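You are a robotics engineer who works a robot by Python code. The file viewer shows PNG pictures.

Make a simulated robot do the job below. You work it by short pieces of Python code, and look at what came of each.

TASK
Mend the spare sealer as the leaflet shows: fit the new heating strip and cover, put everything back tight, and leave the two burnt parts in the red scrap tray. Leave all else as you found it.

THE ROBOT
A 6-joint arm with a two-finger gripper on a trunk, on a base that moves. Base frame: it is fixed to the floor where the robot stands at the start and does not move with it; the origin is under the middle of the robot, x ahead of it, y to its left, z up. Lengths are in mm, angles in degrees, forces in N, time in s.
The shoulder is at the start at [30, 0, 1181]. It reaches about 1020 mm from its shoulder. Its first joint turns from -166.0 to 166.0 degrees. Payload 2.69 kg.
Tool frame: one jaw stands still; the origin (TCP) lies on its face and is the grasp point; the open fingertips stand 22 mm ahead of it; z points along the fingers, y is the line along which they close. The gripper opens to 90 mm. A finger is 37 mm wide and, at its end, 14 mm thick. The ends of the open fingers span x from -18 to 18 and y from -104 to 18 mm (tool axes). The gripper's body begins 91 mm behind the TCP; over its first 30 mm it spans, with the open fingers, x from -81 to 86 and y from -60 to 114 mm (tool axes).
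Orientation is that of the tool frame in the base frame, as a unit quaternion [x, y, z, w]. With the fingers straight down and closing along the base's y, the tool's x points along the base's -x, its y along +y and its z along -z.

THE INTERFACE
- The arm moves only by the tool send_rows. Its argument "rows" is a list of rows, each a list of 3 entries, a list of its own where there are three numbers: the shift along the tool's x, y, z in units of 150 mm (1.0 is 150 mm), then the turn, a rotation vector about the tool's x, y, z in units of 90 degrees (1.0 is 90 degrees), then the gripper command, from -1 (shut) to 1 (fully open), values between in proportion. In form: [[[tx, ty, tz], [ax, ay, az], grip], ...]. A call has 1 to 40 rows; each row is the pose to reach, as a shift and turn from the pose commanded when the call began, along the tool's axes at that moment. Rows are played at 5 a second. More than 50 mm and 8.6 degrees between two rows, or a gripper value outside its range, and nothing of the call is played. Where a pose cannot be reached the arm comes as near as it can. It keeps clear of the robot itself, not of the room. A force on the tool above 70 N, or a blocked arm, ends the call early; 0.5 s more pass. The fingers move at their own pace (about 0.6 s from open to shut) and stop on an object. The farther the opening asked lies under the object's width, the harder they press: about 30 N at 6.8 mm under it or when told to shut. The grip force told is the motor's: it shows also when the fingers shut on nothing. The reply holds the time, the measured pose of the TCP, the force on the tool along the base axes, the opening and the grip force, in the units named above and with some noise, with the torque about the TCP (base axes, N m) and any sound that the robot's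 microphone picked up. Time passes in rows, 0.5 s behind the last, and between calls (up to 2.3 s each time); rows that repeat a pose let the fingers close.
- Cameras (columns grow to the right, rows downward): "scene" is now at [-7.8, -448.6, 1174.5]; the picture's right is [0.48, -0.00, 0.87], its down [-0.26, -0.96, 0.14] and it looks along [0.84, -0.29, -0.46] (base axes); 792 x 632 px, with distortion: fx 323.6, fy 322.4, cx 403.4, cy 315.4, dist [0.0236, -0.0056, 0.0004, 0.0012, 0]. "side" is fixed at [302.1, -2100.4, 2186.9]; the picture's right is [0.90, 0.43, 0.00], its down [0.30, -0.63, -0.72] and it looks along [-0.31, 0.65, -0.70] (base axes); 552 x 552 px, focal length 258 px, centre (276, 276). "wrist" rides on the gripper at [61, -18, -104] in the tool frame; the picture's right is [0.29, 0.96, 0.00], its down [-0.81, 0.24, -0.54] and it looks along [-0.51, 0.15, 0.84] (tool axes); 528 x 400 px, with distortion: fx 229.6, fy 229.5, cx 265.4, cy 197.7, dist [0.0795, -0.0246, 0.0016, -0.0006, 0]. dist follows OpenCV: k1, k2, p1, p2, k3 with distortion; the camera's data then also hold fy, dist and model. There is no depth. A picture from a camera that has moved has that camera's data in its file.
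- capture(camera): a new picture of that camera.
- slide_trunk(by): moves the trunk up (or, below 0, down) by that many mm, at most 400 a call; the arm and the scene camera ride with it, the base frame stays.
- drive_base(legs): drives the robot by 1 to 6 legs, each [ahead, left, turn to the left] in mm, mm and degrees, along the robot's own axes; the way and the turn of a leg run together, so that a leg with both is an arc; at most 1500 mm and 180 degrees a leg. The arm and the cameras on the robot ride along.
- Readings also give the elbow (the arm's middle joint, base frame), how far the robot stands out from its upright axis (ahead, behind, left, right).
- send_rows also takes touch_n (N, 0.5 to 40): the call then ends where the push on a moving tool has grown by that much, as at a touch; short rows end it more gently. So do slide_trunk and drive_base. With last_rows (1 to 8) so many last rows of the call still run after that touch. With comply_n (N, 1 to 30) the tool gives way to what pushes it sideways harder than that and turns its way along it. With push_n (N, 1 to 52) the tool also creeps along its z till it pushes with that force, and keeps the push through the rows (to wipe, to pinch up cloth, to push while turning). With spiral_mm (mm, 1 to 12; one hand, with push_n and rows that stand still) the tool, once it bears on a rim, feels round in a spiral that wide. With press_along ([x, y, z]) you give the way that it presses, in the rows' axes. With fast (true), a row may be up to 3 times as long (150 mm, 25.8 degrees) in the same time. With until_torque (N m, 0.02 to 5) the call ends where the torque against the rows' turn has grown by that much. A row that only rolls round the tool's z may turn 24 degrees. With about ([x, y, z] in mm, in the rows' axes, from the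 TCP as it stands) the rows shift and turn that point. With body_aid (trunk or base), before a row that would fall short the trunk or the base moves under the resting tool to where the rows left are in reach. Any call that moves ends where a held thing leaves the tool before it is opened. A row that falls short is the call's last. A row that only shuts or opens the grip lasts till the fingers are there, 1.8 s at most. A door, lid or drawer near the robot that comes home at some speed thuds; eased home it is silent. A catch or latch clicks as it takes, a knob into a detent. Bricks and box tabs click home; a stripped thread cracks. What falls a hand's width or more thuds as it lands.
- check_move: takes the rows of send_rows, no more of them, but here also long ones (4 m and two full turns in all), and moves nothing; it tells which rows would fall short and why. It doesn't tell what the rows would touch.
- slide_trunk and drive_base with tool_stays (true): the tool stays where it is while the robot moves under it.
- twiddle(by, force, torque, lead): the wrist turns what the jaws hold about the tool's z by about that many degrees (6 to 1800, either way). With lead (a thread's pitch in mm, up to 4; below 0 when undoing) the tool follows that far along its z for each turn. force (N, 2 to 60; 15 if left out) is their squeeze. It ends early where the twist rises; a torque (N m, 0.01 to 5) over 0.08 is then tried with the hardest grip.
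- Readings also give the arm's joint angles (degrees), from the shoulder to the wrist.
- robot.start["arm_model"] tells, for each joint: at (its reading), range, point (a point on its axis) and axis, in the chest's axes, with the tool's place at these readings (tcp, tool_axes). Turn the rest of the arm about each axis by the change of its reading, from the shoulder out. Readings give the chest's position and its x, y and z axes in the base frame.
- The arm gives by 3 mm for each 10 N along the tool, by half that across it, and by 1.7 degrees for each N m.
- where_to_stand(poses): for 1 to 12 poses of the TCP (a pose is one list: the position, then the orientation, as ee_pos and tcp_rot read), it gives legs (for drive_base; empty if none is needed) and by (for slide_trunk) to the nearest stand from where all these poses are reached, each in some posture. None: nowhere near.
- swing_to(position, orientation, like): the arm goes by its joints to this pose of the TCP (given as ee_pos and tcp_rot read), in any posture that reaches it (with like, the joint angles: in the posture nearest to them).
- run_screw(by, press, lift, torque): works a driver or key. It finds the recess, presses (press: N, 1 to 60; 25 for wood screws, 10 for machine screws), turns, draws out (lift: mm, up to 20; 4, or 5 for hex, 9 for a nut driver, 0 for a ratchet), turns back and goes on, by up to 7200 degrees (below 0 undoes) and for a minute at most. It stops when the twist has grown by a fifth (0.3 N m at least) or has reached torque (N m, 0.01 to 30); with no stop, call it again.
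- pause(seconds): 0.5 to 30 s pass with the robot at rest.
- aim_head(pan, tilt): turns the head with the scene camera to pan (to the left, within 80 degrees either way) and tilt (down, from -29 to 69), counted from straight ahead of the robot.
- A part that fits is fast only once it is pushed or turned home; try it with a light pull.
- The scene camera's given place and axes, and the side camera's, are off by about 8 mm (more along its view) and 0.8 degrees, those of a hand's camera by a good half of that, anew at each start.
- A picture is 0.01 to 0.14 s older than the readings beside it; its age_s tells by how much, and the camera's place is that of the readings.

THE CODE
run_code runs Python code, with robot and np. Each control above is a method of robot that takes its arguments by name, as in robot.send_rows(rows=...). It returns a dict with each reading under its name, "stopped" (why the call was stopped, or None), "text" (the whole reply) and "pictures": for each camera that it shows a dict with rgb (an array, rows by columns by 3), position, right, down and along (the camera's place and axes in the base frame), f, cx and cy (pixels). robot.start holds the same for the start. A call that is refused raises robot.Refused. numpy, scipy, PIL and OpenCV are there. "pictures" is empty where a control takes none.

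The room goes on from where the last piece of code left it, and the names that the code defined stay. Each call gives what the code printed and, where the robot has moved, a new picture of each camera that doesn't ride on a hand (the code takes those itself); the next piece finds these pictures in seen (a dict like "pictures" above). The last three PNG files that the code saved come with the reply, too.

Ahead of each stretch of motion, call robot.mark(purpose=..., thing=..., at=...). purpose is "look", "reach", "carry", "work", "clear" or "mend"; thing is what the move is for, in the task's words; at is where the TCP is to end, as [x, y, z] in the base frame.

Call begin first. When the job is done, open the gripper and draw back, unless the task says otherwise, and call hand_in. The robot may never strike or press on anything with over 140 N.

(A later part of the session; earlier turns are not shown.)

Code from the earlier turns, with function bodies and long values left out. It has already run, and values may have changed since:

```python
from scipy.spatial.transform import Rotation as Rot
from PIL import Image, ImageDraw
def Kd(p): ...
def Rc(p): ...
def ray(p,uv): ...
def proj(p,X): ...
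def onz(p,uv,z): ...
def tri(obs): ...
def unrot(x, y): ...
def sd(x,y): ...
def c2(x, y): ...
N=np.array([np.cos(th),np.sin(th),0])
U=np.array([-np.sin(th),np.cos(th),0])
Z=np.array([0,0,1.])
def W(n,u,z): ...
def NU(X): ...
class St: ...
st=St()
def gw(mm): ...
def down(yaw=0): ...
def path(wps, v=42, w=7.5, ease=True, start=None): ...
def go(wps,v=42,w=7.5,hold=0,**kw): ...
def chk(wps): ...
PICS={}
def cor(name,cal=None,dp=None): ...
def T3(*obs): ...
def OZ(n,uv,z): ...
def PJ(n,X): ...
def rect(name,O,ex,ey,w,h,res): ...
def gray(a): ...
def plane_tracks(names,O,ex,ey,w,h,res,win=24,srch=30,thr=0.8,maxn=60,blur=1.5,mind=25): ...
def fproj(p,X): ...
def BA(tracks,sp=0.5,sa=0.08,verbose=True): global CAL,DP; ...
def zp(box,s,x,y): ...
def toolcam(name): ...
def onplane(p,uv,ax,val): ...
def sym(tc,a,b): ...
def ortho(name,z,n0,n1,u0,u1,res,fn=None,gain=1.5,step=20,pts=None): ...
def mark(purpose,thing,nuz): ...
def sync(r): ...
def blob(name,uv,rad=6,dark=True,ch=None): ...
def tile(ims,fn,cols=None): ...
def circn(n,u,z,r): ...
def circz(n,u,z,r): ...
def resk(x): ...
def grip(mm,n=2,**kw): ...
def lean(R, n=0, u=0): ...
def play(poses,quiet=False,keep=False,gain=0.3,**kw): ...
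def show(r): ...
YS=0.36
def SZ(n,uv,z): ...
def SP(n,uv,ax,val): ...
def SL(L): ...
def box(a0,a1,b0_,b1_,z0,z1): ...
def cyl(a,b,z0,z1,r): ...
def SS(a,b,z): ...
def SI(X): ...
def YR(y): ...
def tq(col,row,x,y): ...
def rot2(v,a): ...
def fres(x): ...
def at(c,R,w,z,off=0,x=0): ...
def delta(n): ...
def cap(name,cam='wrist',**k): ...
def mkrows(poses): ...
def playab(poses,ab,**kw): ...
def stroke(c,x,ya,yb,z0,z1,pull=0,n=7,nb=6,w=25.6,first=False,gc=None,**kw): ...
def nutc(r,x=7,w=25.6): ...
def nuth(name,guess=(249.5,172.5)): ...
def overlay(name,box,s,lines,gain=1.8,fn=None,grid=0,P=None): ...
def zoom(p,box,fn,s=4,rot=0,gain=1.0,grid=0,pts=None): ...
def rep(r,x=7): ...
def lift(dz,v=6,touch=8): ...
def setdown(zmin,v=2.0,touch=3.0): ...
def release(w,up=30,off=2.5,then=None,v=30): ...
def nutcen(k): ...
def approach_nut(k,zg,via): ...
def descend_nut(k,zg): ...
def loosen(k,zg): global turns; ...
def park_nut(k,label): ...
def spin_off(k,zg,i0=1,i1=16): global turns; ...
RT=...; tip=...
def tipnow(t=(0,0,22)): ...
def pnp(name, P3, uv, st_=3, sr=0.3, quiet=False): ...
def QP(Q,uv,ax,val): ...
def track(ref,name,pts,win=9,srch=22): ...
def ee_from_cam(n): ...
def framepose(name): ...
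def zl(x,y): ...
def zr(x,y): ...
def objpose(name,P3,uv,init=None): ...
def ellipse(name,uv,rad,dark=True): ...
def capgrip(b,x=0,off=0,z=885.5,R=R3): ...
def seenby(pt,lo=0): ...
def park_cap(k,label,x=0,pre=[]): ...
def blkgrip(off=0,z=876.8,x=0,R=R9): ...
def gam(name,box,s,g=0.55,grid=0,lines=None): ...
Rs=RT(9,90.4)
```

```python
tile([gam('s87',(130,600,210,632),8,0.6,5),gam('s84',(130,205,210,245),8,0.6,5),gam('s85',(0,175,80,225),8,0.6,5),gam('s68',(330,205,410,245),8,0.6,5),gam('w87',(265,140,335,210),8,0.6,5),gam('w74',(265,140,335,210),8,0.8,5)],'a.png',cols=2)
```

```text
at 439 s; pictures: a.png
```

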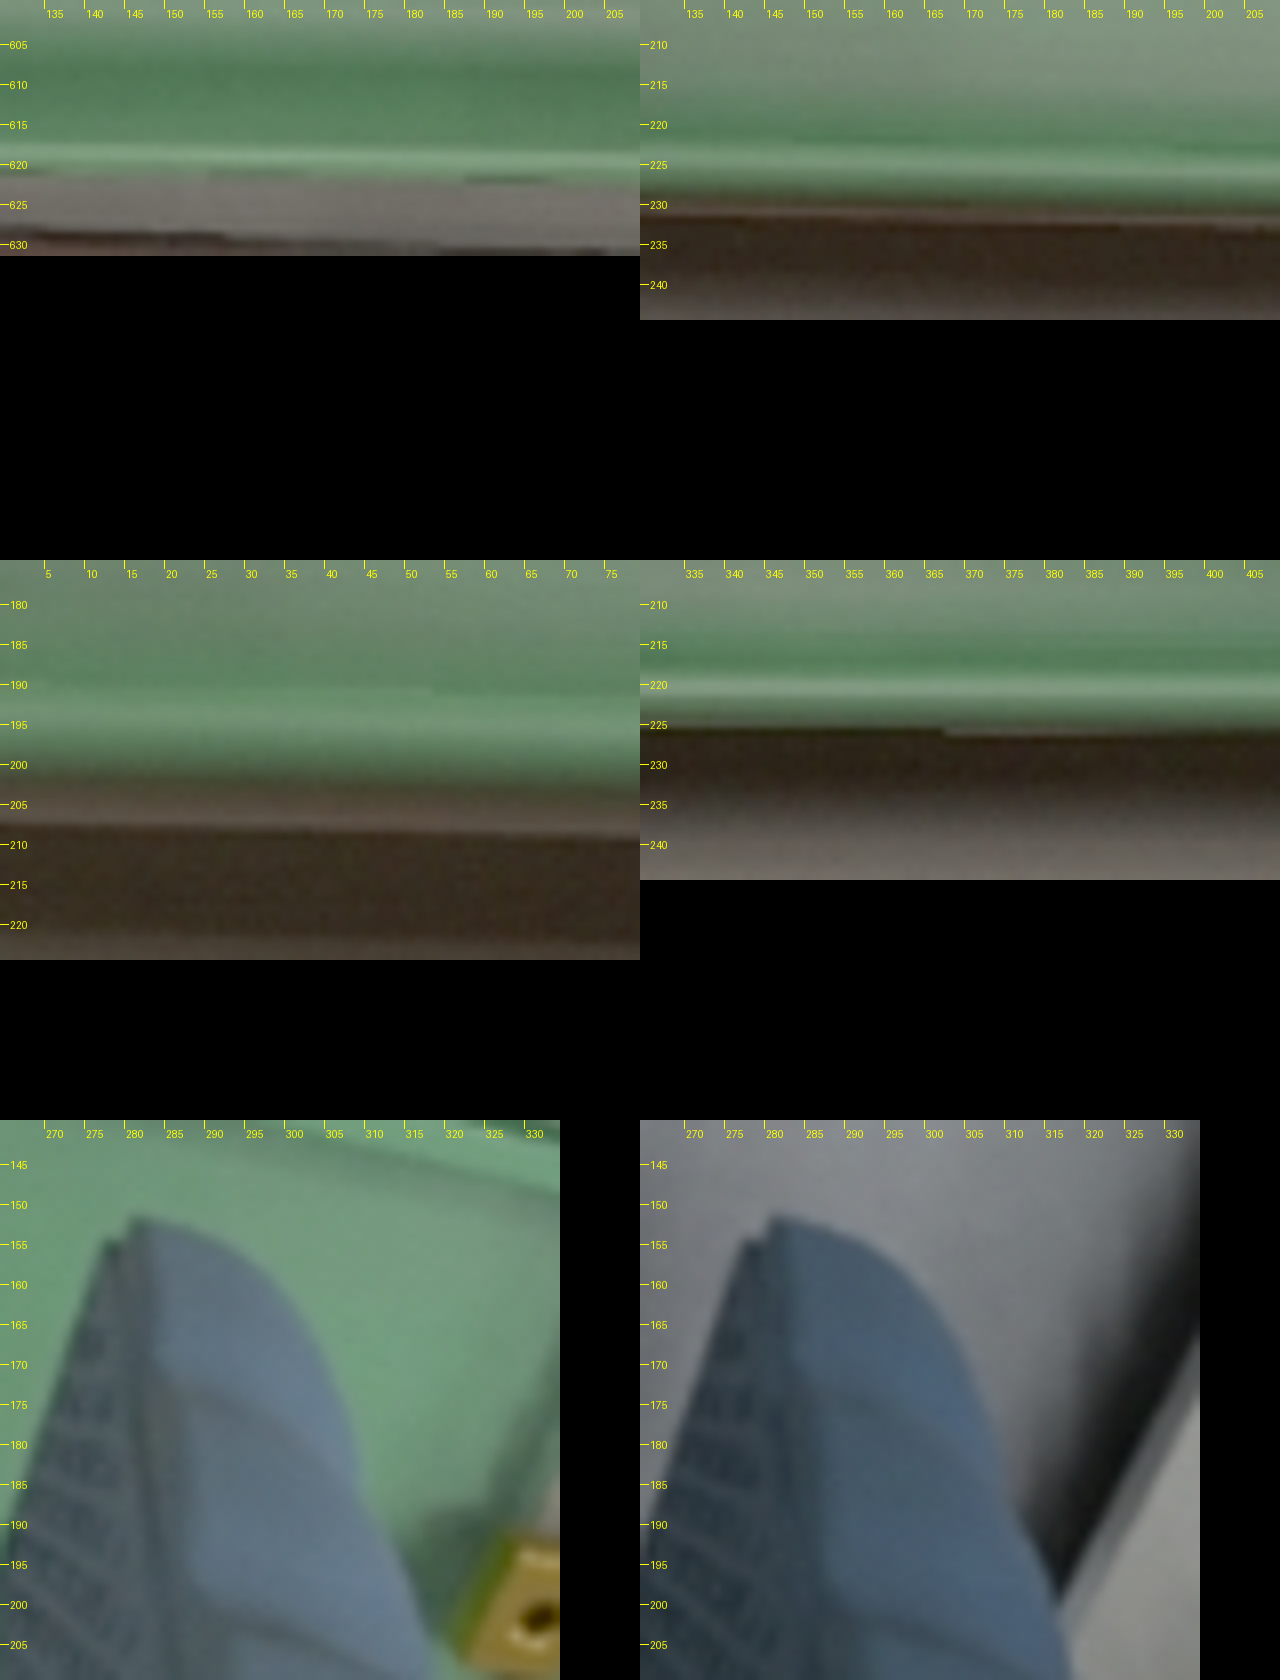

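```python
for z in (830,832,834,836,838):
    print(z,OZ('s87',(170,619.6),z).round(1),OZ('s84',(135,226),z).round(1),OZ('s85',(5,196),z).round(1),OZ('s68',(335,222),z).round(1), OZ('s87',(340,623.5),z).round(1))
tc=toolcam('w87')
for x in (14,16,18):
    print(x,[onplane(tc,uv,0,x)[1:].round(1).tolist() for uv in [(277.6,154.5),(280.8,151.6),(288,153),(294,156),(299,160.5),(303.5,167),(307,175),(309.5,183)]])
```

```text
830 [ 878. -633.  830.] [ 875.1 -557.2  830. ] [ 874.7 -548.8  830. ] [ 875.4 -549.8  830. ] [ 878.  -528.7  830. ]
832 [ 875.4 -631.4  832. ] [ 875.3 -555.6  832. ] [ 875.1 -546.5  832. ] [ 875.4 -549.4  832. ] [ 875.4 -528.3  832. ]
834 [ 872.8 -629.8  834. ] [ 875.5 -554.   834. ] [ 875.4 -544.1  834. ] [ 875.4 -549.   834. ] [ 872.9 -527.9  834. ]
836 [ 870.3 -628.2  836. ] [ 875.7 -552.4  836. ] [ 875.8 -541.8  836. ] [ 875.5 -548.6  836. ] [ 870.3 -527.5  836. ]
838 [ 867.7 -626.6  838. ] [ 875.8 -550.8  838. ] [ 876.1 -539.5  838. ] [ 875.5 -548.1  838. ] [ 867.7 -527.1  838. ]
14 [[1.9, 24.2], [4.3, 30.4], [9.0, 31.4], [12.6, 29.0], [15.1, 23.9], [16.7, 15.9], [17.2, 6.3], [17.1, -2.4]]
16 [[1.0, 18.9], [3.3, 24.8], [7.7, 25.7], [11.2, 23.5], [13.6, 18.5], [15.2, 10.9], [15.7, 1.7], [15.5, -6.6]]
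18 [[0.1, 13.5], [2.2, 19.1], [6.5, 20.0], [9.8, 17.9], [12.2, 13.2], [13.6, 5.8], [14.1, -2.9], [14.0, -10.9]]
at 439 s; pictures: none, as the robot has not moved
```

```python
for k in ('s4','s5','s9','s12','s87'):
    tcx=toolcam(k); print(k,np.round(tcx['position'],1),np.round(tcx['along'],2),[l for l in PICS[k].keys()][-4:])
R16=RT(16,90.6)
def nsgrip(off=0,z=832.6,n0=605.1,u0=-438.7): return tip(W(n0-(841-z)*np.tan(np.radians(16))-off,u0,z),R16)
chk([(nsgrip(2,860),R16),(nsgrip(2),R16)])
r=go([(W(630,-448,905),RT(14,90.6)),(nsgrip(1.8,853),R16)],v=34)
cap('w88'); cap('s88','scene')
def nbox(n0,u0,z0,z1,yaw=0.5,hn=8,hu=10):
    c,s=np.cos(np.radians(yaw)),np.sin(np.radians(yaw)); P=lambda a,b,z:(n0+a*c-b*s,u0+a*s+b*c,z)
    q=[(-hn,-hu),(hn,-hu),(hn,hu),(-hn,hu),(-hn,-hu)]
    return [[P(a,b,z) for a,b in q] for z in(z0,z1)]+[[P(a,b,z0),P(a,b,z1)] for a,b in q[:4]]
L=nbox(612.9,-438.7,833,841)+[[(597.2,-400,832),(597.2,-500,832)]]
tile([gam('w88',(200,90,320,200),6,0.8,0,L),gam('s88',(200,380,500,600),3,0.7,0,L)],'a.png')
```

```text
s4 [ -82.5  154.7 -135.1] [-0.84  0.46  0.28] ['rgb', 'ee', 'q', 'cam']
s5 [-79.4 116.8 -93.5] [-0.76  0.09  0.65] ['rgb', 'ee', 'q', 'cam']
s9 [-36.2 107.9 -59.9] [-0.34  0.    0.94] ['age_s', 'rgb', 'ee', 'q']
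s12 [  2.   71.4 -54.2] [ 0.01 -0.31  0.95] ['age_s', 'rgb', 'ee', 'q']
s87 [  0.5  73.2 -55.9] [ 0.01 -0.3   0.95] ['age_s', 'rgb', 'ee', 'q']
every row is in reach
t 440.6 nuz [ 612.39 -439.72  873.4 ] cmd [ 612.68 -438.93  873.92] yaw 90.9 lean n -15.87 u -0.32 F [-0.73  0.43 -0.5 ] T [0.   0.03 0.  ] w 23.9 ff 0.1
at 441 s; pictures: scene, side, a.png
```

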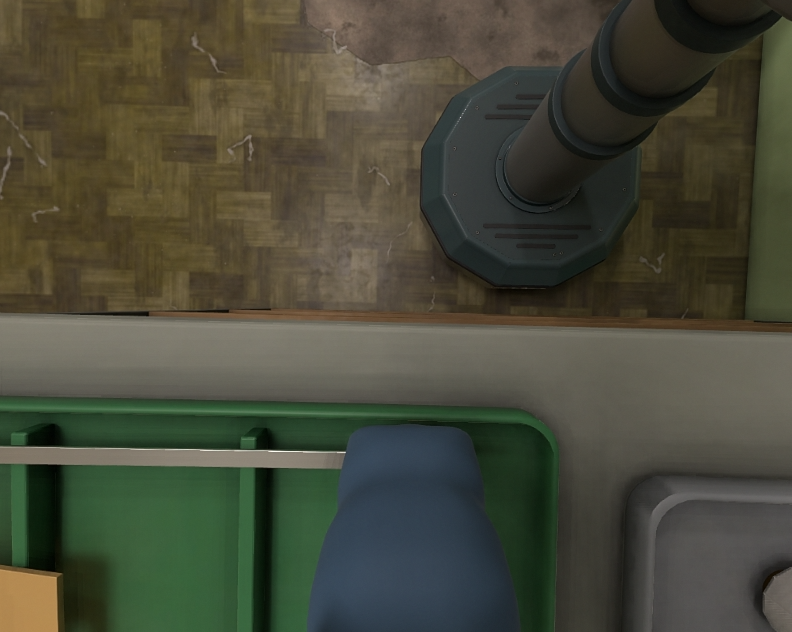

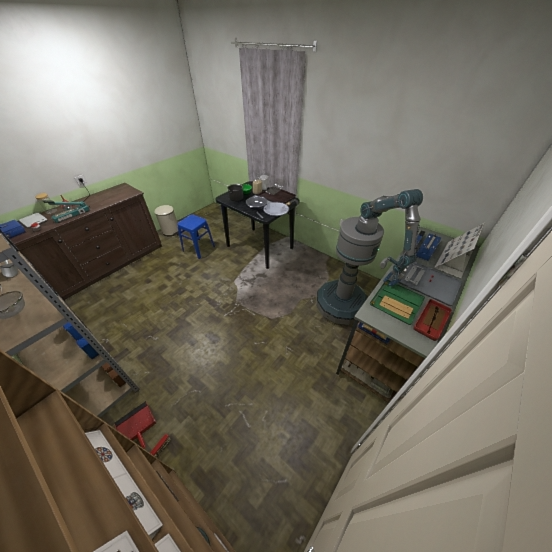

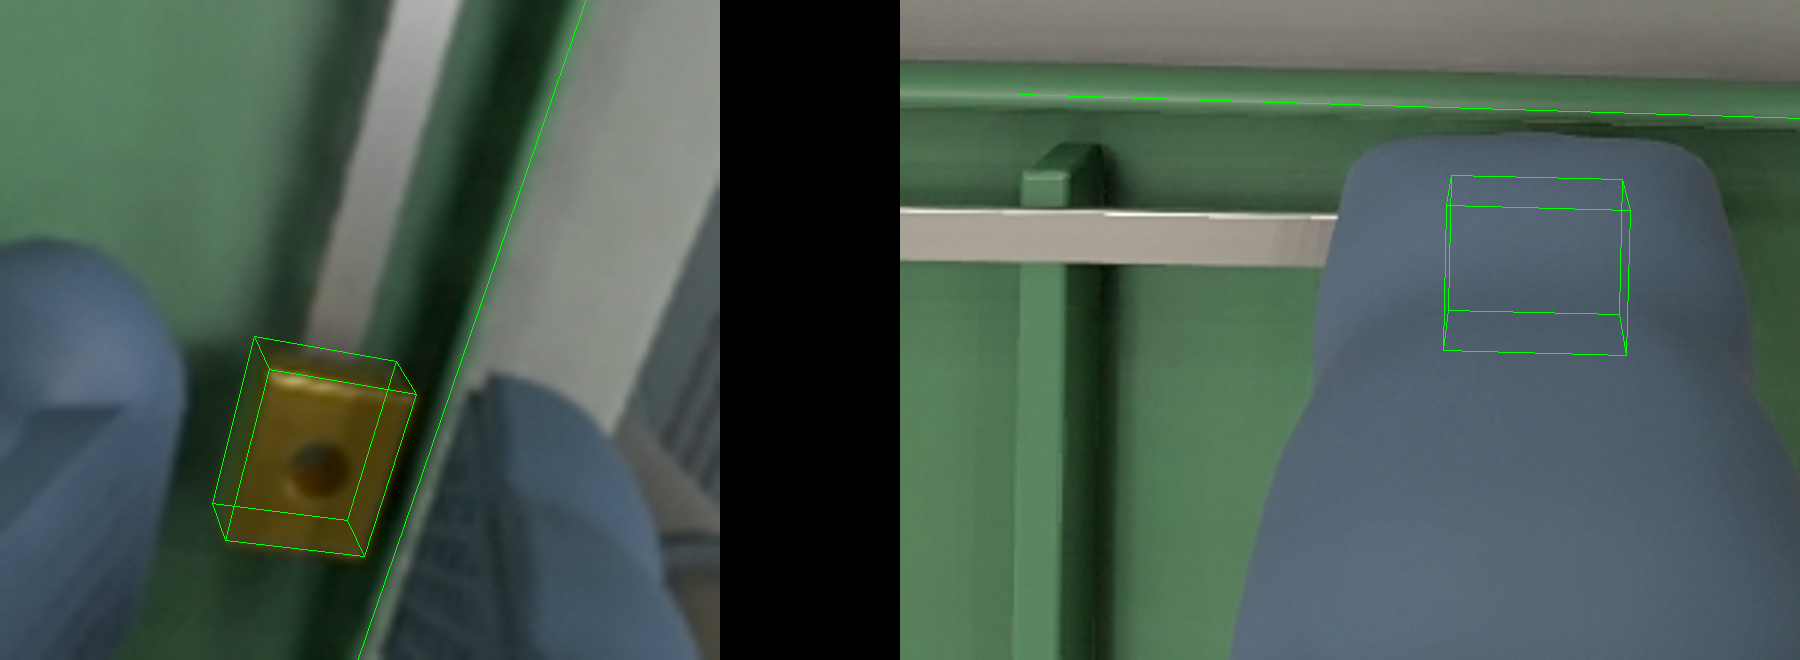

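```python
def tipN(t=(0,0,22)): return NU(np.array(st.last['ee_pos'])+Rot.from_quat(st.last['tcp_rot']).apply(t))
r=go([(nsgrip(1.5,838),R16)],v=10,touch_n=4,quiet=True)
r=go([(nsgrip(1.2,832.6),R16)],v=2.5,touch_n=2.0); print(tipN())
cap('w89'); cap('s89','scene')
tile([gam('w89',(200,90,320,200),6,0.8,0,L),gam('s89',(200,380,500,600),3,0.7,0,L)],'a.png')
```

```text
t 443.3 nuz [ 608.47 -437.32  854.5 ] cmd [ 607.77 -438.56  854.71] yaw 90.9 lean n -15.87 u -0.32 F [ 0.54 -0.89  0.1 ] T [ 0.03  0.03 -0.01] w 23.9 ff 0.1
   >> stopped in row 4: the force on the tool changed by as much as was asked; the commanded pose now lies on the row's line, as far along as the tool got
[ 602.46 -437.44  833.34]
at 443 s; pictures: scene, side, a.png
```

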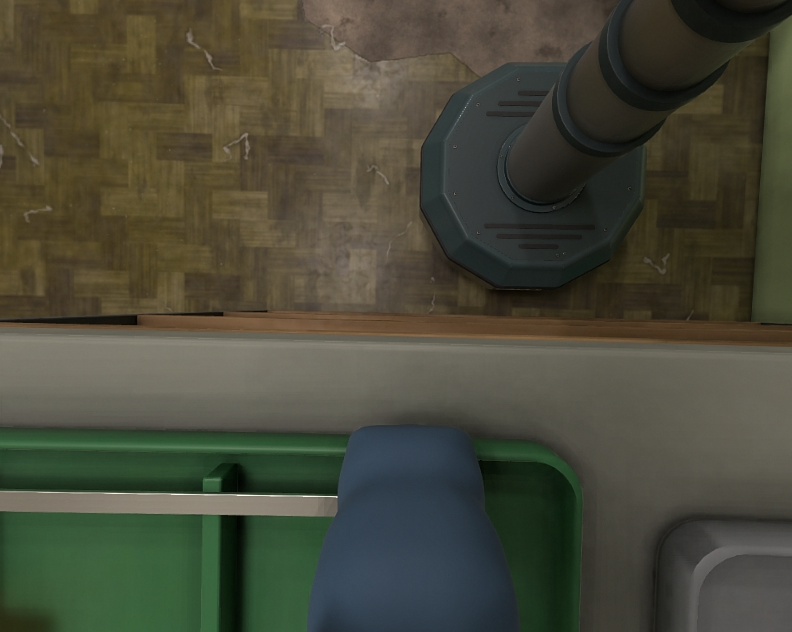

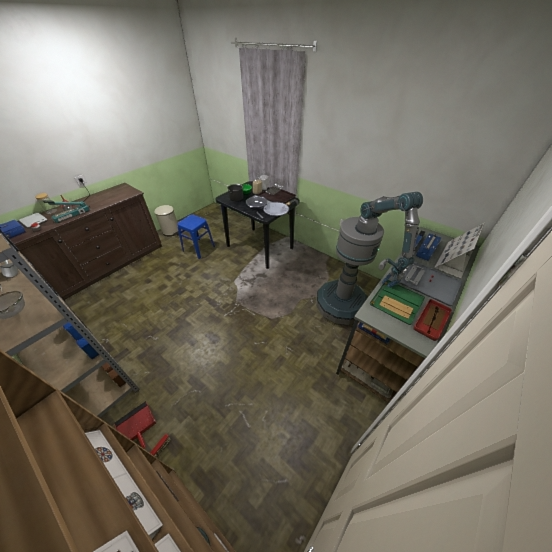

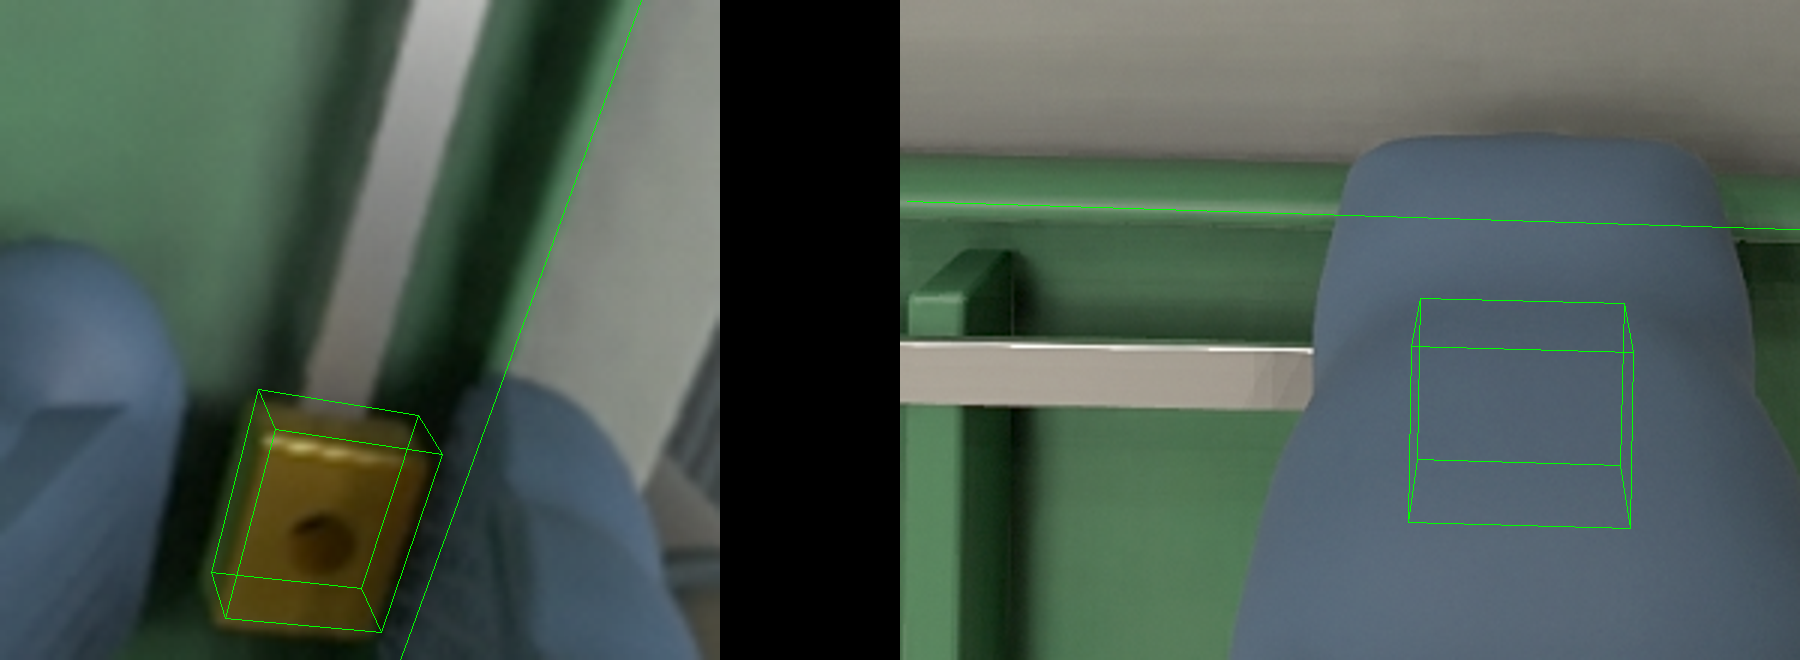

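```python
p=st.p+N*1.6+Z*0.0
Rg=st.R*Rot.from_rotvec([-np.radians(1.0),0,0])
p=tip(p+st.R.apply([0,0,22]),Rg)
r=play([(p,Rg,gw(21)),(p,Rg,gw(17.5)),(p,Rg,gw(8)),(p,Rg,gw(8)),(p,Rg,gw(8))],keep=True); print(tipN())
cap('w90'); cap('s90','scene')
tile([gam('w90',(200,90,320,200),6,0.8,0,L),gam('s90',(0,400,400,600),3,0.7,0,L)],'a.png')
```

```text
t 444.8 nuz [ 609.5 -438.5  854.8] cmd [ 609.74 -438.55  854.6 ] yaw 91.1 lean n -17.20 u -0.36 F [-0.68 -0.59 -0.3 ] T [-0.05 -0.01 -0.03] w 14.4 ff 17.9
   >> mean force: [0.17, 0.03, 0.52]
[ 602.99 -438.64  833.78]
at 445 s; pictures: scene, side
```

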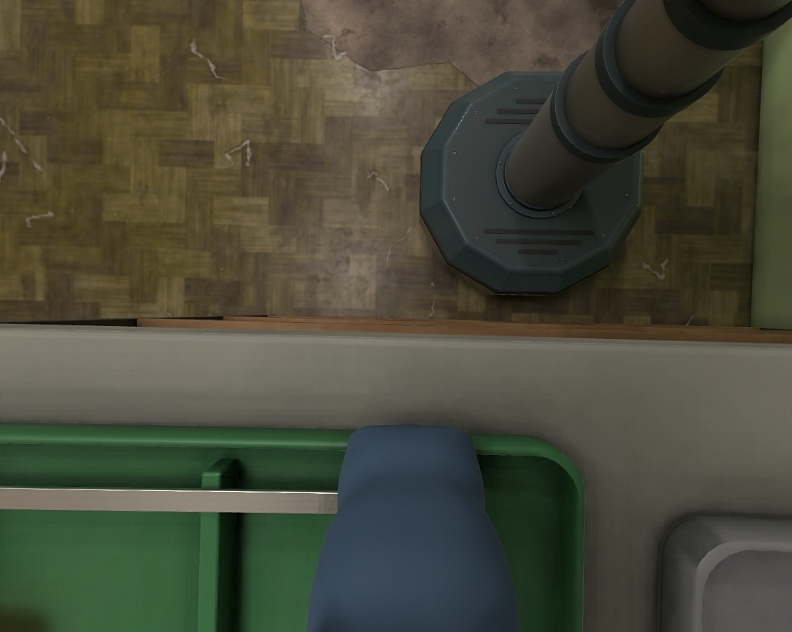

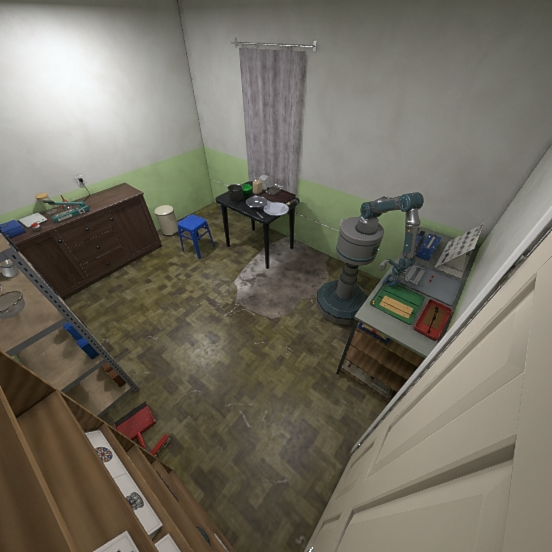

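```python
tile([gam('w89',(220,130,310,210),8,0.7,10),gam('w90',(220,130,310,210),8,0.7,10)],'c.png')
```

```text
at 445 s; pictures: c.png
```

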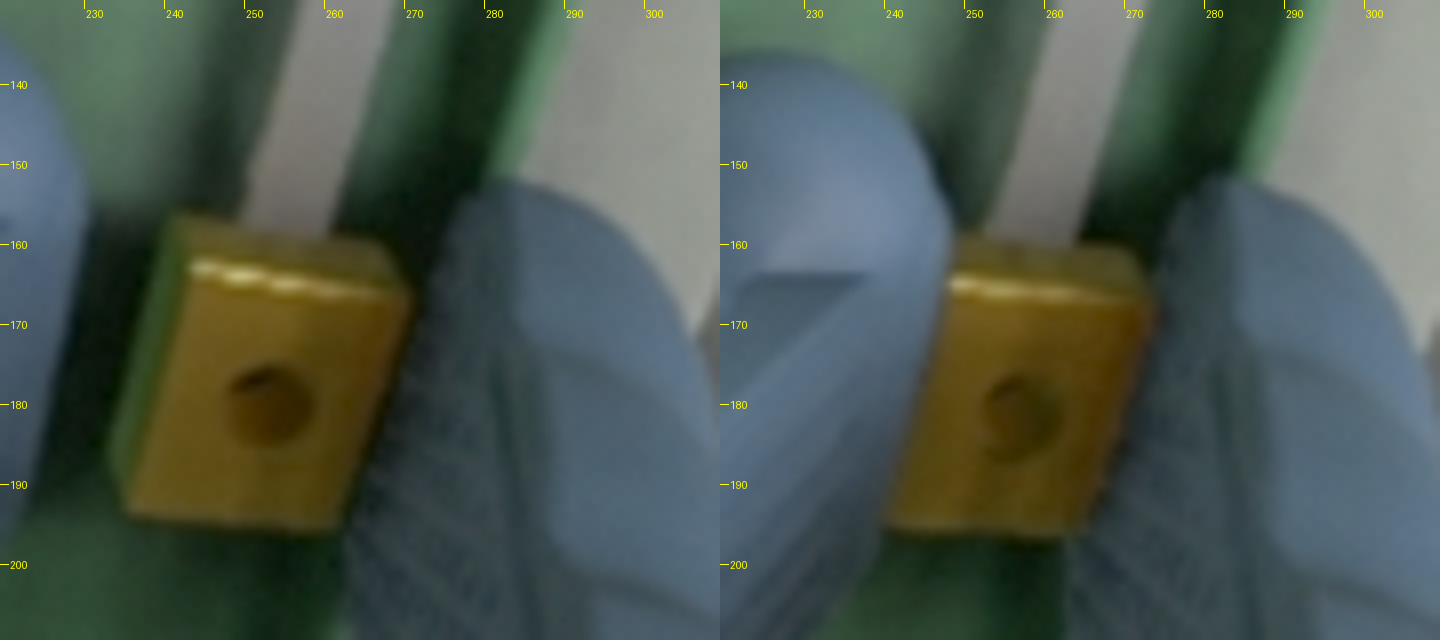

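```python
mark('carry','new heating strip',NU(tip(SS(-11,115,881.5),RT(22))))
r=grip(4.5,2); cap('w91'); cap('s91','scene')
r=go([(st.p+Z*4,st.R),(st.p+Z*40,st.R)],v=9,touch_n=6,keep=True)
cap('w92'); cap('s92','scene')
tile([gam('w91',(220,130,310,210),8,0.7,10),gam('w92',(220,130,310,210),8,0.7,10),gam('s91',(0,460,360,540),2,0.7,20),gam('s92',(0,460,360,540),2,0.7,20)],'a.png',cols=2)
```

```text
t 445.4 nuz [ 609.4  -438.52  854.8 ] cmd [ 609.74 -438.55  854.6 ] yaw 91.1 lean n -17.20 u -0.36 F [1.04 0.78 0.2 ] T [-0.04 -0.02  0.03] w 14.4 ff 18.3
   >> mean force: [0.22, -0.25, 0.45]
t 447.5 nuz [ 610.61 -437.18  895.2 ] cmd [ 609.74 -438.55  894.6 ] yaw 91.2 lean n -17.21 u -0.22 F [ 0.46 -0.19  0.1 ] T [ 0.07 -0.01 -0.04] w 14.4 ff 17.9
at 447 s; pictures: scene, side, a.png
```

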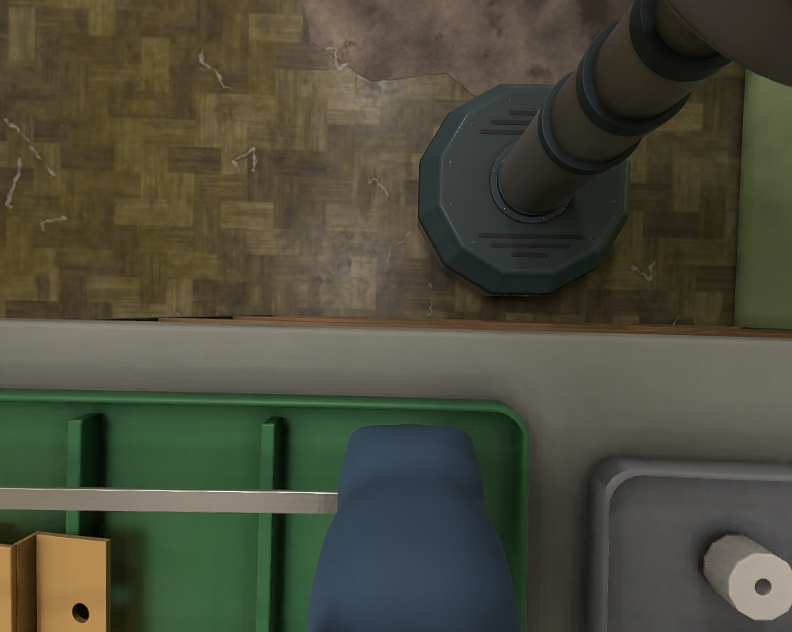

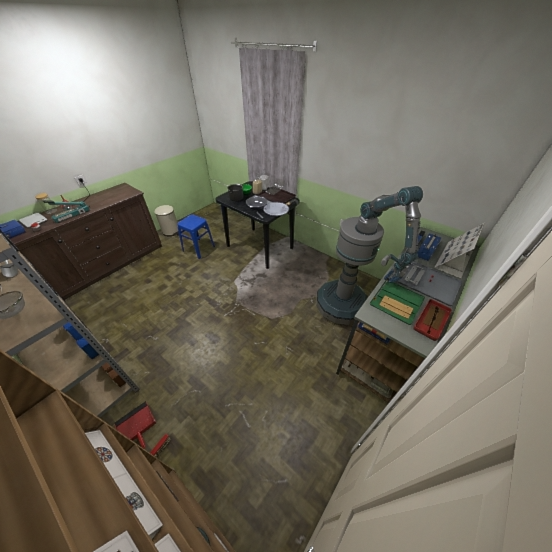

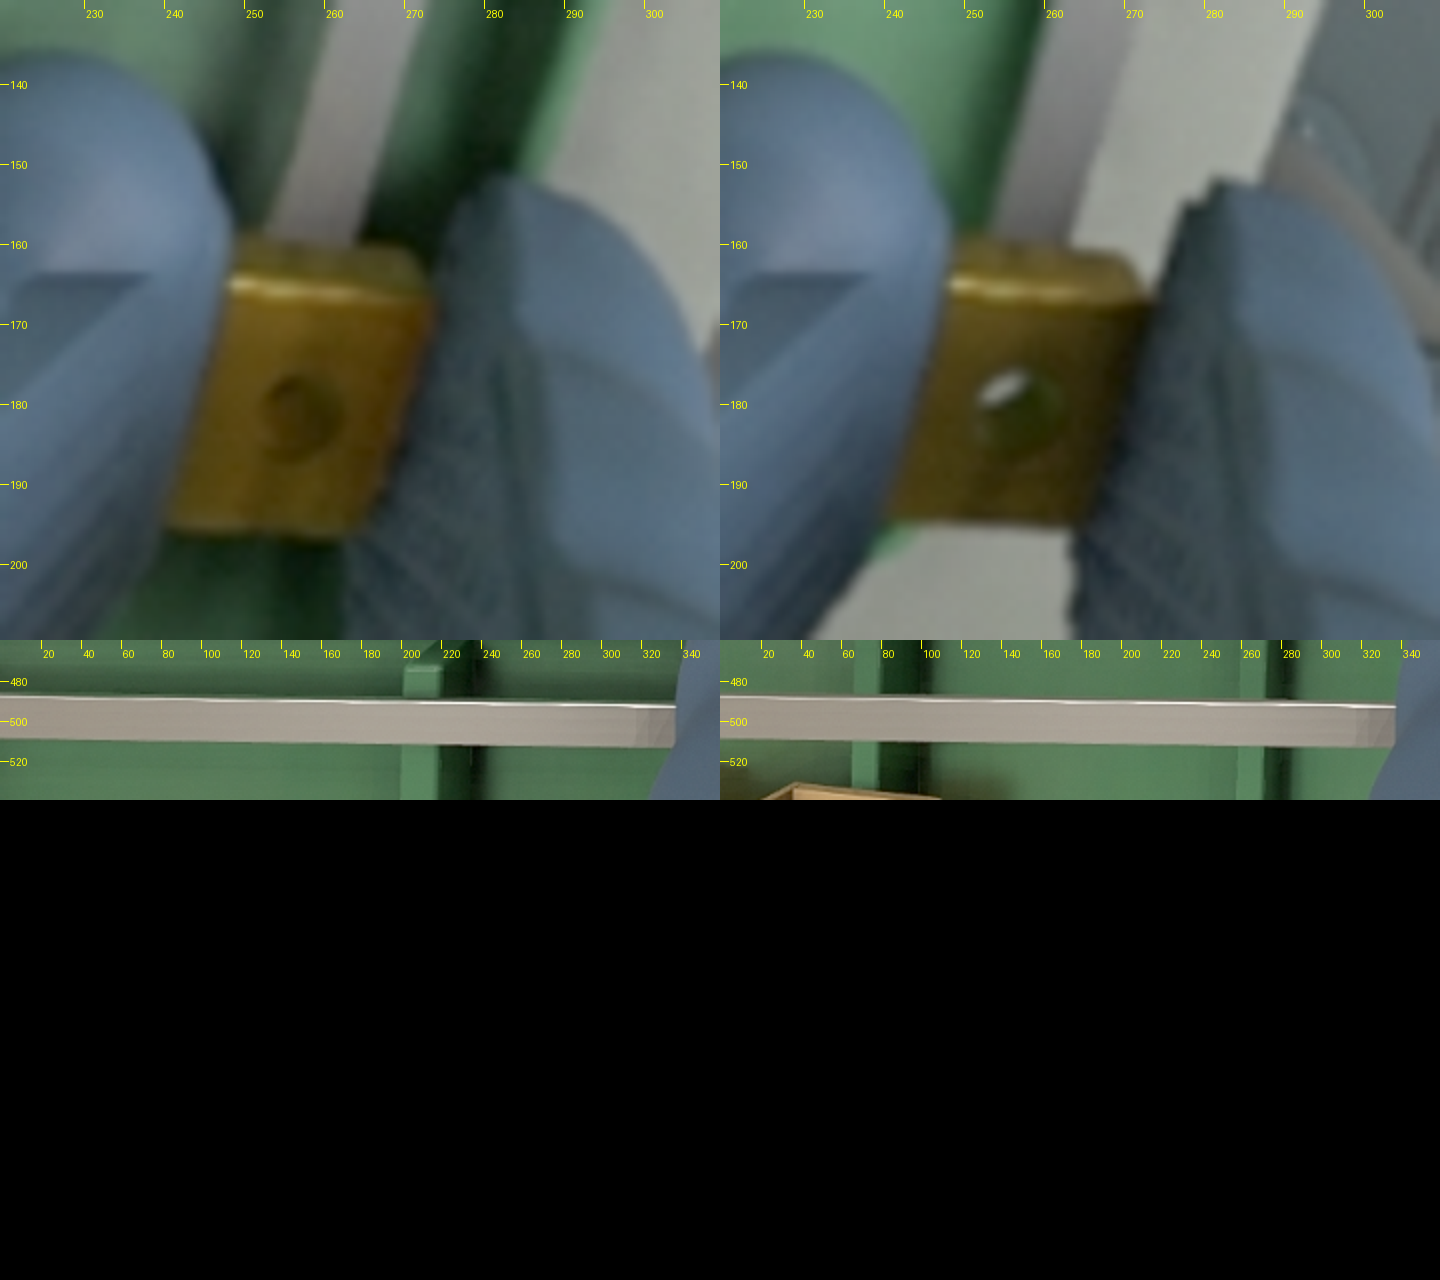

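```python
from scipy.optimize import least_squares
from scipy.ndimage import map_coordinates, gaussian_filter
def edge_pt(name,p,d,half=4,ch=None,sign=0,avg=2):
    # strongest colour edge along direction d about p
    a=PICS[name]['rgb'].astype(float); d=np.array(d,float); d/=np.linalg.norm(d); nrm=np.array([-d[1],d[0]])
    t=np.arange(-half,half+.01,.1); prof=0
    for k in range(-avg,avg+1):
        q=np.array(p)[None]+t[:,None]*d+k*nrm
        prof=prof+np.stack([map_coordinates(a[...,c],[q[:,1],q[:,0]],order=3 if 0 else 1) for c in range(3)],1)
    v=prof@np.array(ch if ch is not None else [1,1,1.])
    g=np.gradient(gaussian_filter(v,5)); g=np.abs(g) if sign==0 else sign*g
    i=np.argmax(g); w=np.clip(g-0.6*g[i],0,None)*(np.abs(t-t[i])<2)
    return np.array(p)+d*(w*t).sum()/w.sum()
RG=[1,-1,0.6]
se1=[edge_pt('s92',(x,487.5+x*5/330),(0,1),4,RG) for x in (10,40,110,150,200,230,300,325)]
se2=[edge_pt('s92',(x,508.5+x*4.5/330),(0,1),4,RG) for x in (10,40,110,150,200,230,300,325)]
print(np.round(se1,1).tolist()); print(np.round(se2,1).tolist())
tile([gam('w92',(230,0,330,210),5,0.7,10),gam('w91',(230,0,330,210),5,0.7,10)],'a.png')
```

```text
[[10.0, 487.3], [40.0, 488.0], [110.0, 489.0], [150.0, 489.2], [200.0, 489.6], [230.0, 490.3], [300.0, 491.3], [325.0, 492.1]]
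[[10.0, 508.9], [40.0, 509.4], [110.0, 510.5], [150.0, 510.9], [200.0, 511.4], [230.0, 511.8], [300.0, 512.9], [325.0, 513.3]]
at 447 s; pictures: a.png
```

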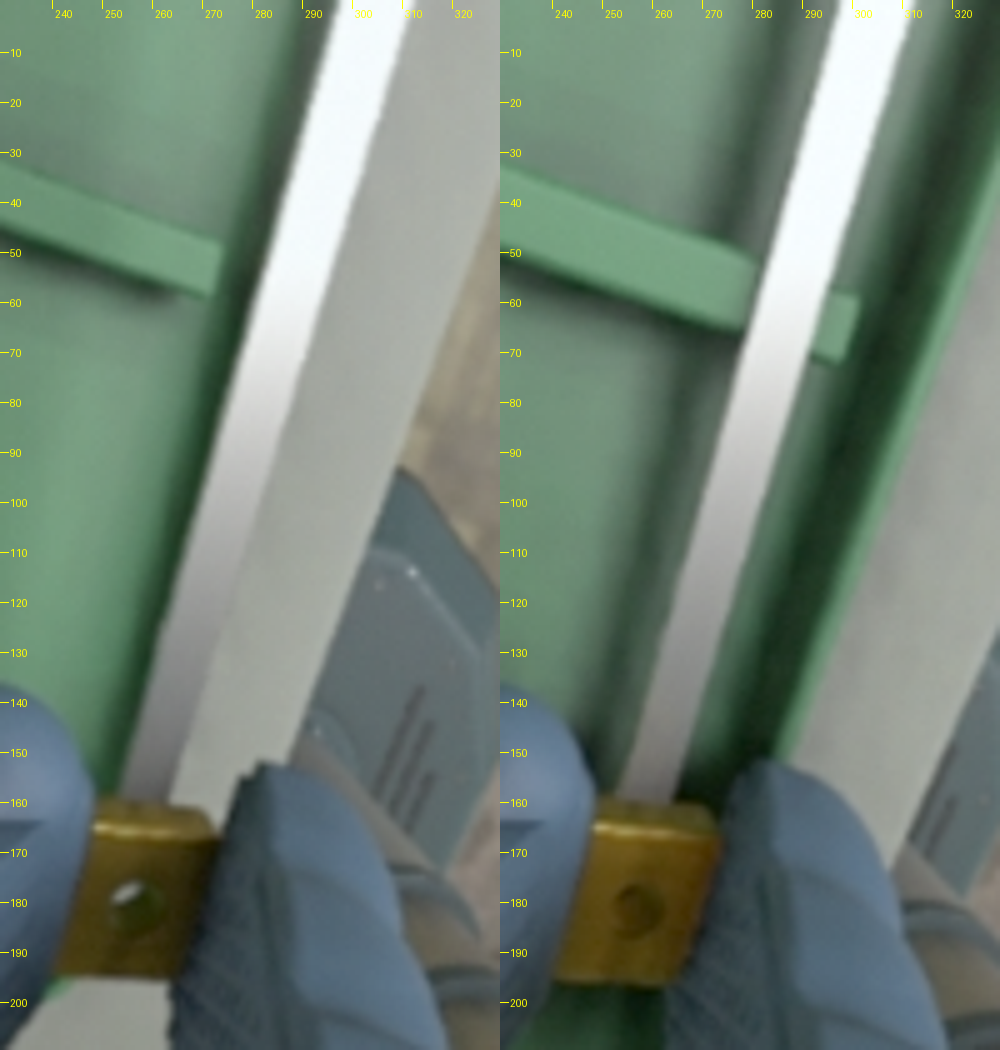

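```python
def meantc(names):
    T=[toolcam(n) for n in names]; q=dict(T[-1]); q['position']=np.mean([t['position'] for t in T],0)
    Rm=Rot.concatenate([Rot.from_matrix(np.c_[t['right'],t['down'],t['along']]) for t in T]); M=Rm.mean()
    print(q['position'].round(2),np.std([t['position'] for t in T],0).round(2),np.degrees((M.inv()*Rm).as_rotvec().std(0)).round(2))
    q['right'],q['down'],q['along']=M.as_matrix().T
    return q
TS=meantc([k for k in PICS if k[0]=='s' and int(k[1:])>=12]); TW=meantc([k for k in PICS if k[0]=='w' and int(k[1:])>=12])
we1=[edge_pt('w91',(297.3-y*0.281,y),(1,0.28),4,[1,0,1],1) for y in (5,25,45,80,100,120,140,155)]
we2=[edge_pt('w91',(311.8-y*0.299,y),(1,0.28),4,[1,0,1],-1) for y in (5,25,45,80,100,120,140,155)]
corn=[((-8,-10,0),(273.8,167.2)),((8,-10,0),(247.6,165.0)),((8,10,0),(239.5,194.8)),((-8,10,0),(265.3,196.0)),((0,0,0),(256.6,181.3)),((-8,-10,-8),(269.8,160.8))]
def Rstrip(v): # strip axes in the tool frame: level strip seen from RT(roll)
    return (RT(v[3],90).inv())*down(0).inv().inv()*down(0).inv()*Rot.from_matrix(np.c_[N,U,Z])*Rot.from_euler('zx',[v[4],v[5]],degrees=True)
def linedist(cam,A,B,pts):
    q=proj(cam,np.linspace(A,B,200)); out=[]
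    for p in pts:
        i=np.clip(np.argmin(np.linalg.norm(q-p,axis=1)),1,198); t=q[i+1]-q[i-1]; t/=np.linalg.norm(t); e=p-q[i]; out.append(t[0]*e[1]-t[1]*e[0])
    return out
def res_strip(v,se1=se1,se2=se2,we1=we1,we2=we2,corn=corn):
    R=Rstrip(v); T=lambda P:v[:3]+R.apply(P); w=v[6]/2; h=-7.4
    e=list((proj(TW,T([c[0] for c in corn]))-np.array([c[1] for c in corn])).ravel()*1.0)
    e+=linedist(TS,T((-w,-10,h-.3)),T((-w,-130,h-.3)),se1)+linedist(TS,T((w,-10,h)),T((w,-130,h)),se2)
    e+=linedist(TW,T((w,-5,h)),T((w,-100,h)),we1)+linedist(TW,T((-w,-5,h)),T((-w,-100,h)),we2)
    return np.array(e)
f=least_squares(res_strip,[0,-7,11,22,0,0,6.]); VS=f.x; print(VS.round(2),f.fun.round(1))
def strip_ends(ee,R,v=None):
    v=VS if v is None else v; Rs_=Rstrip(v); return [np.array(ee)+R.apply(v[:3]+Rs_.apply(P)) for P in[(0,0,0),(0,-230,0)]]
print([NU(x).round(1) for x in strip_ends(PICS['s91']['ee'],Rot.from_quat(PICS['s91']['q']))])
```

```text
[  1.79  72.42 -54.91] [0.58 0.62 0.59] [0.07 0.06 0.06]
[  61.34  -19.73 -101.81] [0.29 0.29 0.25] [0.09 0.09 0.07]
[ 0.54 -6.75 11.62 18.43 -0.18 -0.17  6.01] [ 1.3  0.3  0.3 -0.9 -0.3  0.4 -0.5  0.8  0.3  0.3  0.6 -0.1  0.1 -0.1 -0.2  0.   0.2 -0.  -0.  -0.4  0.1  0.1 -0.1  0.  -0.   0.  -0.   0.  -0.2 -0.1  0.1
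  0.2  0.2  0.2  0.3 -0.1 -0.1 -0.2 -0.1  0.2  0.2  0.4  0.4  0.7]
[array([ 612.4, -439. ,  841.7]), array([ 614.6, -669. ,  842.5])]
at 447 s; pictures: none, as the robot has not moved
```

```python
for n,y0 in (('s89',491),('s91',487.5)):
    print(n,[round(edge_pt(n,(x,y0+21.3+x*5/330),(0,1),5,RG)[1]-edge_pt(n,(x,y0+x*5/330),(0,1),5,RG)[1],1) for x in (20,60,110,150,280,320)])
def strip_pose(zb,roll=0,da=0,db=0,dyaw=0,pitch=0):
    # hand pose for the near hole over the left post, block underside at zb
    Rw=Rot.from_rotvec(Z*np.radians(YS+dyaw))*Rot.from_matrix(np.c_[N,U,Z])*Rot.from_euler('xy',[pitch,roll],degrees=True)
    R=Rw*Rstrip(VS).inv()
    return SS(da,115+db,zb+8)-R.apply(VS[:3]),R
p,Rn=strip_pose(907,roll=1.0); print(NU(p),[SI(x).round(1) for x in strip_ends(p,Rn)],NU(Rn.apply([0,0,1])).round(3),NU(Rn.apply([1,0,0])).round(4))
chk([(p,Rn)])
r=go([(W(628,-400,950),st.R),(W(690,-120,978),Rn),(p+Z*52-U*40,Rn),(p+Z*38,Rn),(p+Z*18,Rn)],v=38)
cap('w93'); cap('s93','scene')
print([SI(x).round(1) for x in strip_ends(r['ee_pos'],Rot.from_quat(r['tcp_rot']))])
Image.fromarray(PICS['w93']['rgb']).resize((1056,800),Image.BICUBIC).save('a.png')
```

```text
s89 [np.float64(20.9), np.float64(20.4), np.float64(20.6), np.float64(20.9), np.float64(21.0), np.float64(20.8)]
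s91 [np.float64(21.5), np.float64(21.4), np.float64(21.5), np.float64(21.5), np.float64(21.7), np.float64(21.7)]
[720.29 328.22 928.21] [array([ -0., 115., 915.]), array([  -0., -115.,  915.])] [-0.33 -0.   -0.94] [ 0.02 -1.   -0.  ]
every row is in reach
t 453.0 nuz [718.17 330.49 944.2 ] cmd [719.66 328.9  945.61] yaw 91.1 lean n -19.62 u -0.11 F [-0.05 -0.22  0.1 ] T [0.04 0.01 0.01] w 14.4 ff 18.4
[array([ -2.1, 117.3, 931. ]), array([  -1.7, -112.7,  930.8])]
at 453 s; pictures: scene, side, a.png
```

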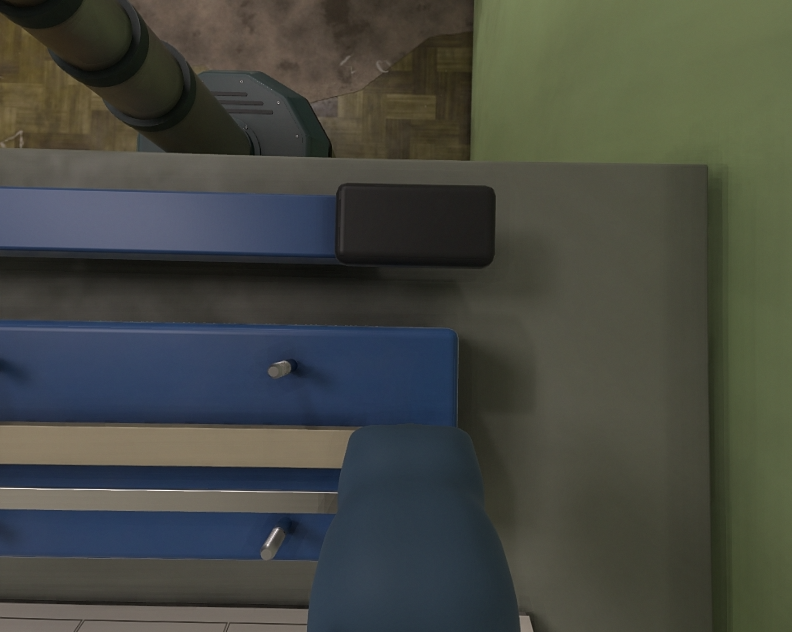

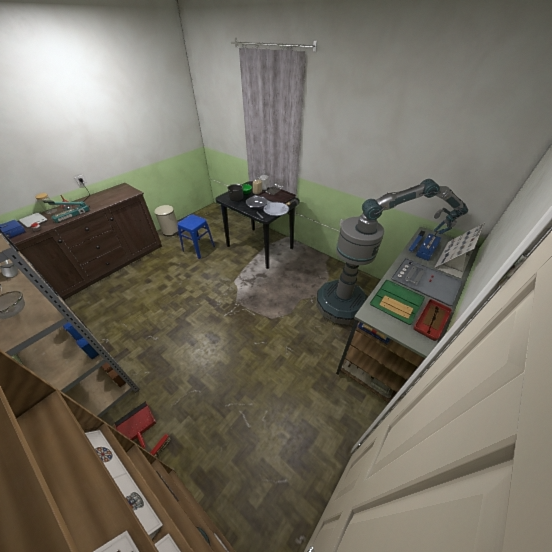

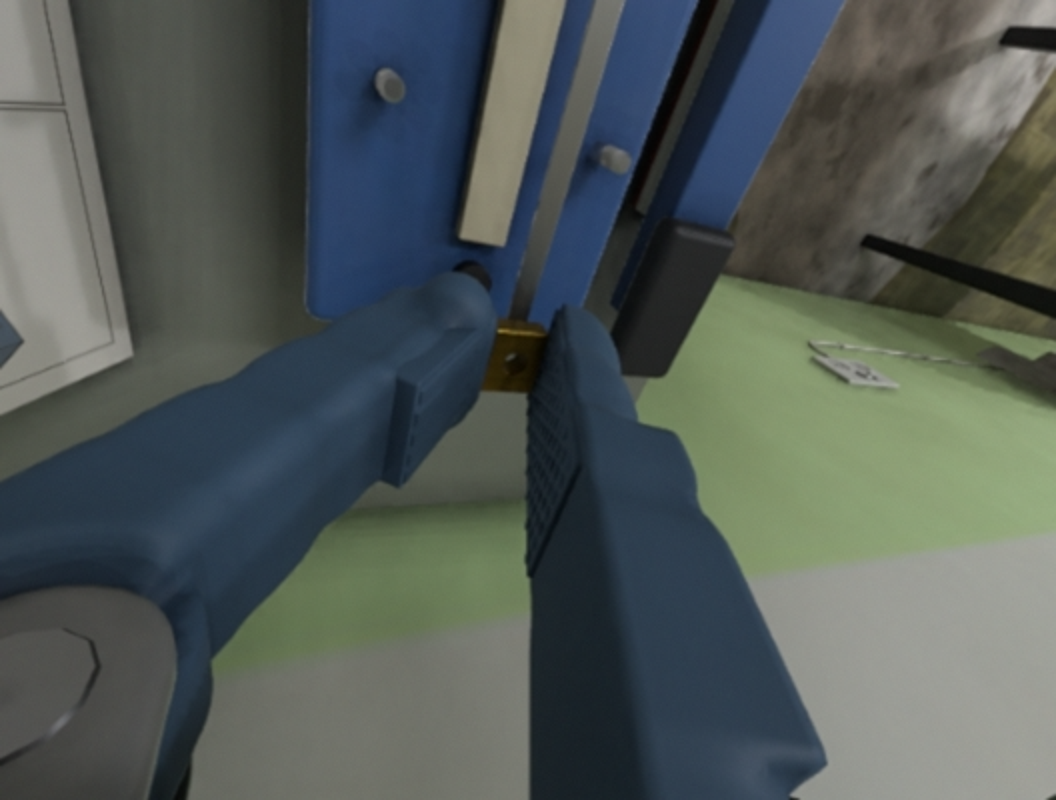

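```python
p,Rn=strip_pose(901.5,roll=1.0)
r=go([(p,Rn)],v=8,touch_n=3)
cap('w94'); cap('s94','scene')
print([SI(x).round(1) for x in strip_ends(r['ee_pos'],Rot.from_quat(r['tcp_rot']))])
mark('look','new heating strip, far block',NU(st.p))
r2=robot.aim_head(pan=33,tilt=18); st.last=r2; show(r2)
cap('s95','scene'); cap('w95')
Image.fromarray(np.clip(PICS['s95']['rgb']*1.4,0,255).astype(np.uint8)).resize((1584,1264),Image.BICUBIC).save('a.png')
```

```text
t 454.4 nuz [718.17 328.11 920.8 ] cmd [719.65 328.19 922.14] yaw 91.1 lean n -19.69 u -0.20 F [ 0.12 -0.07 -0.7 ] T [0.01 0.01 0.02] w 14.4 ff 18.8
[array([ -2.2, 114.9, 907.6]), array([  -1.7, -115.1,  907.7])]
t 455.7 nuz [718.17 328.11 921.  ] cmd [719.65 328.19 922.14] yaw 91.1 lean n -19.56 u -0.02 F [ 1.09  0.59 -1.2 ] T [ 0.05  0.01 -0.06] w 14.4 ff 18.4
at 456 s; pictures: scene, side, a.png
```

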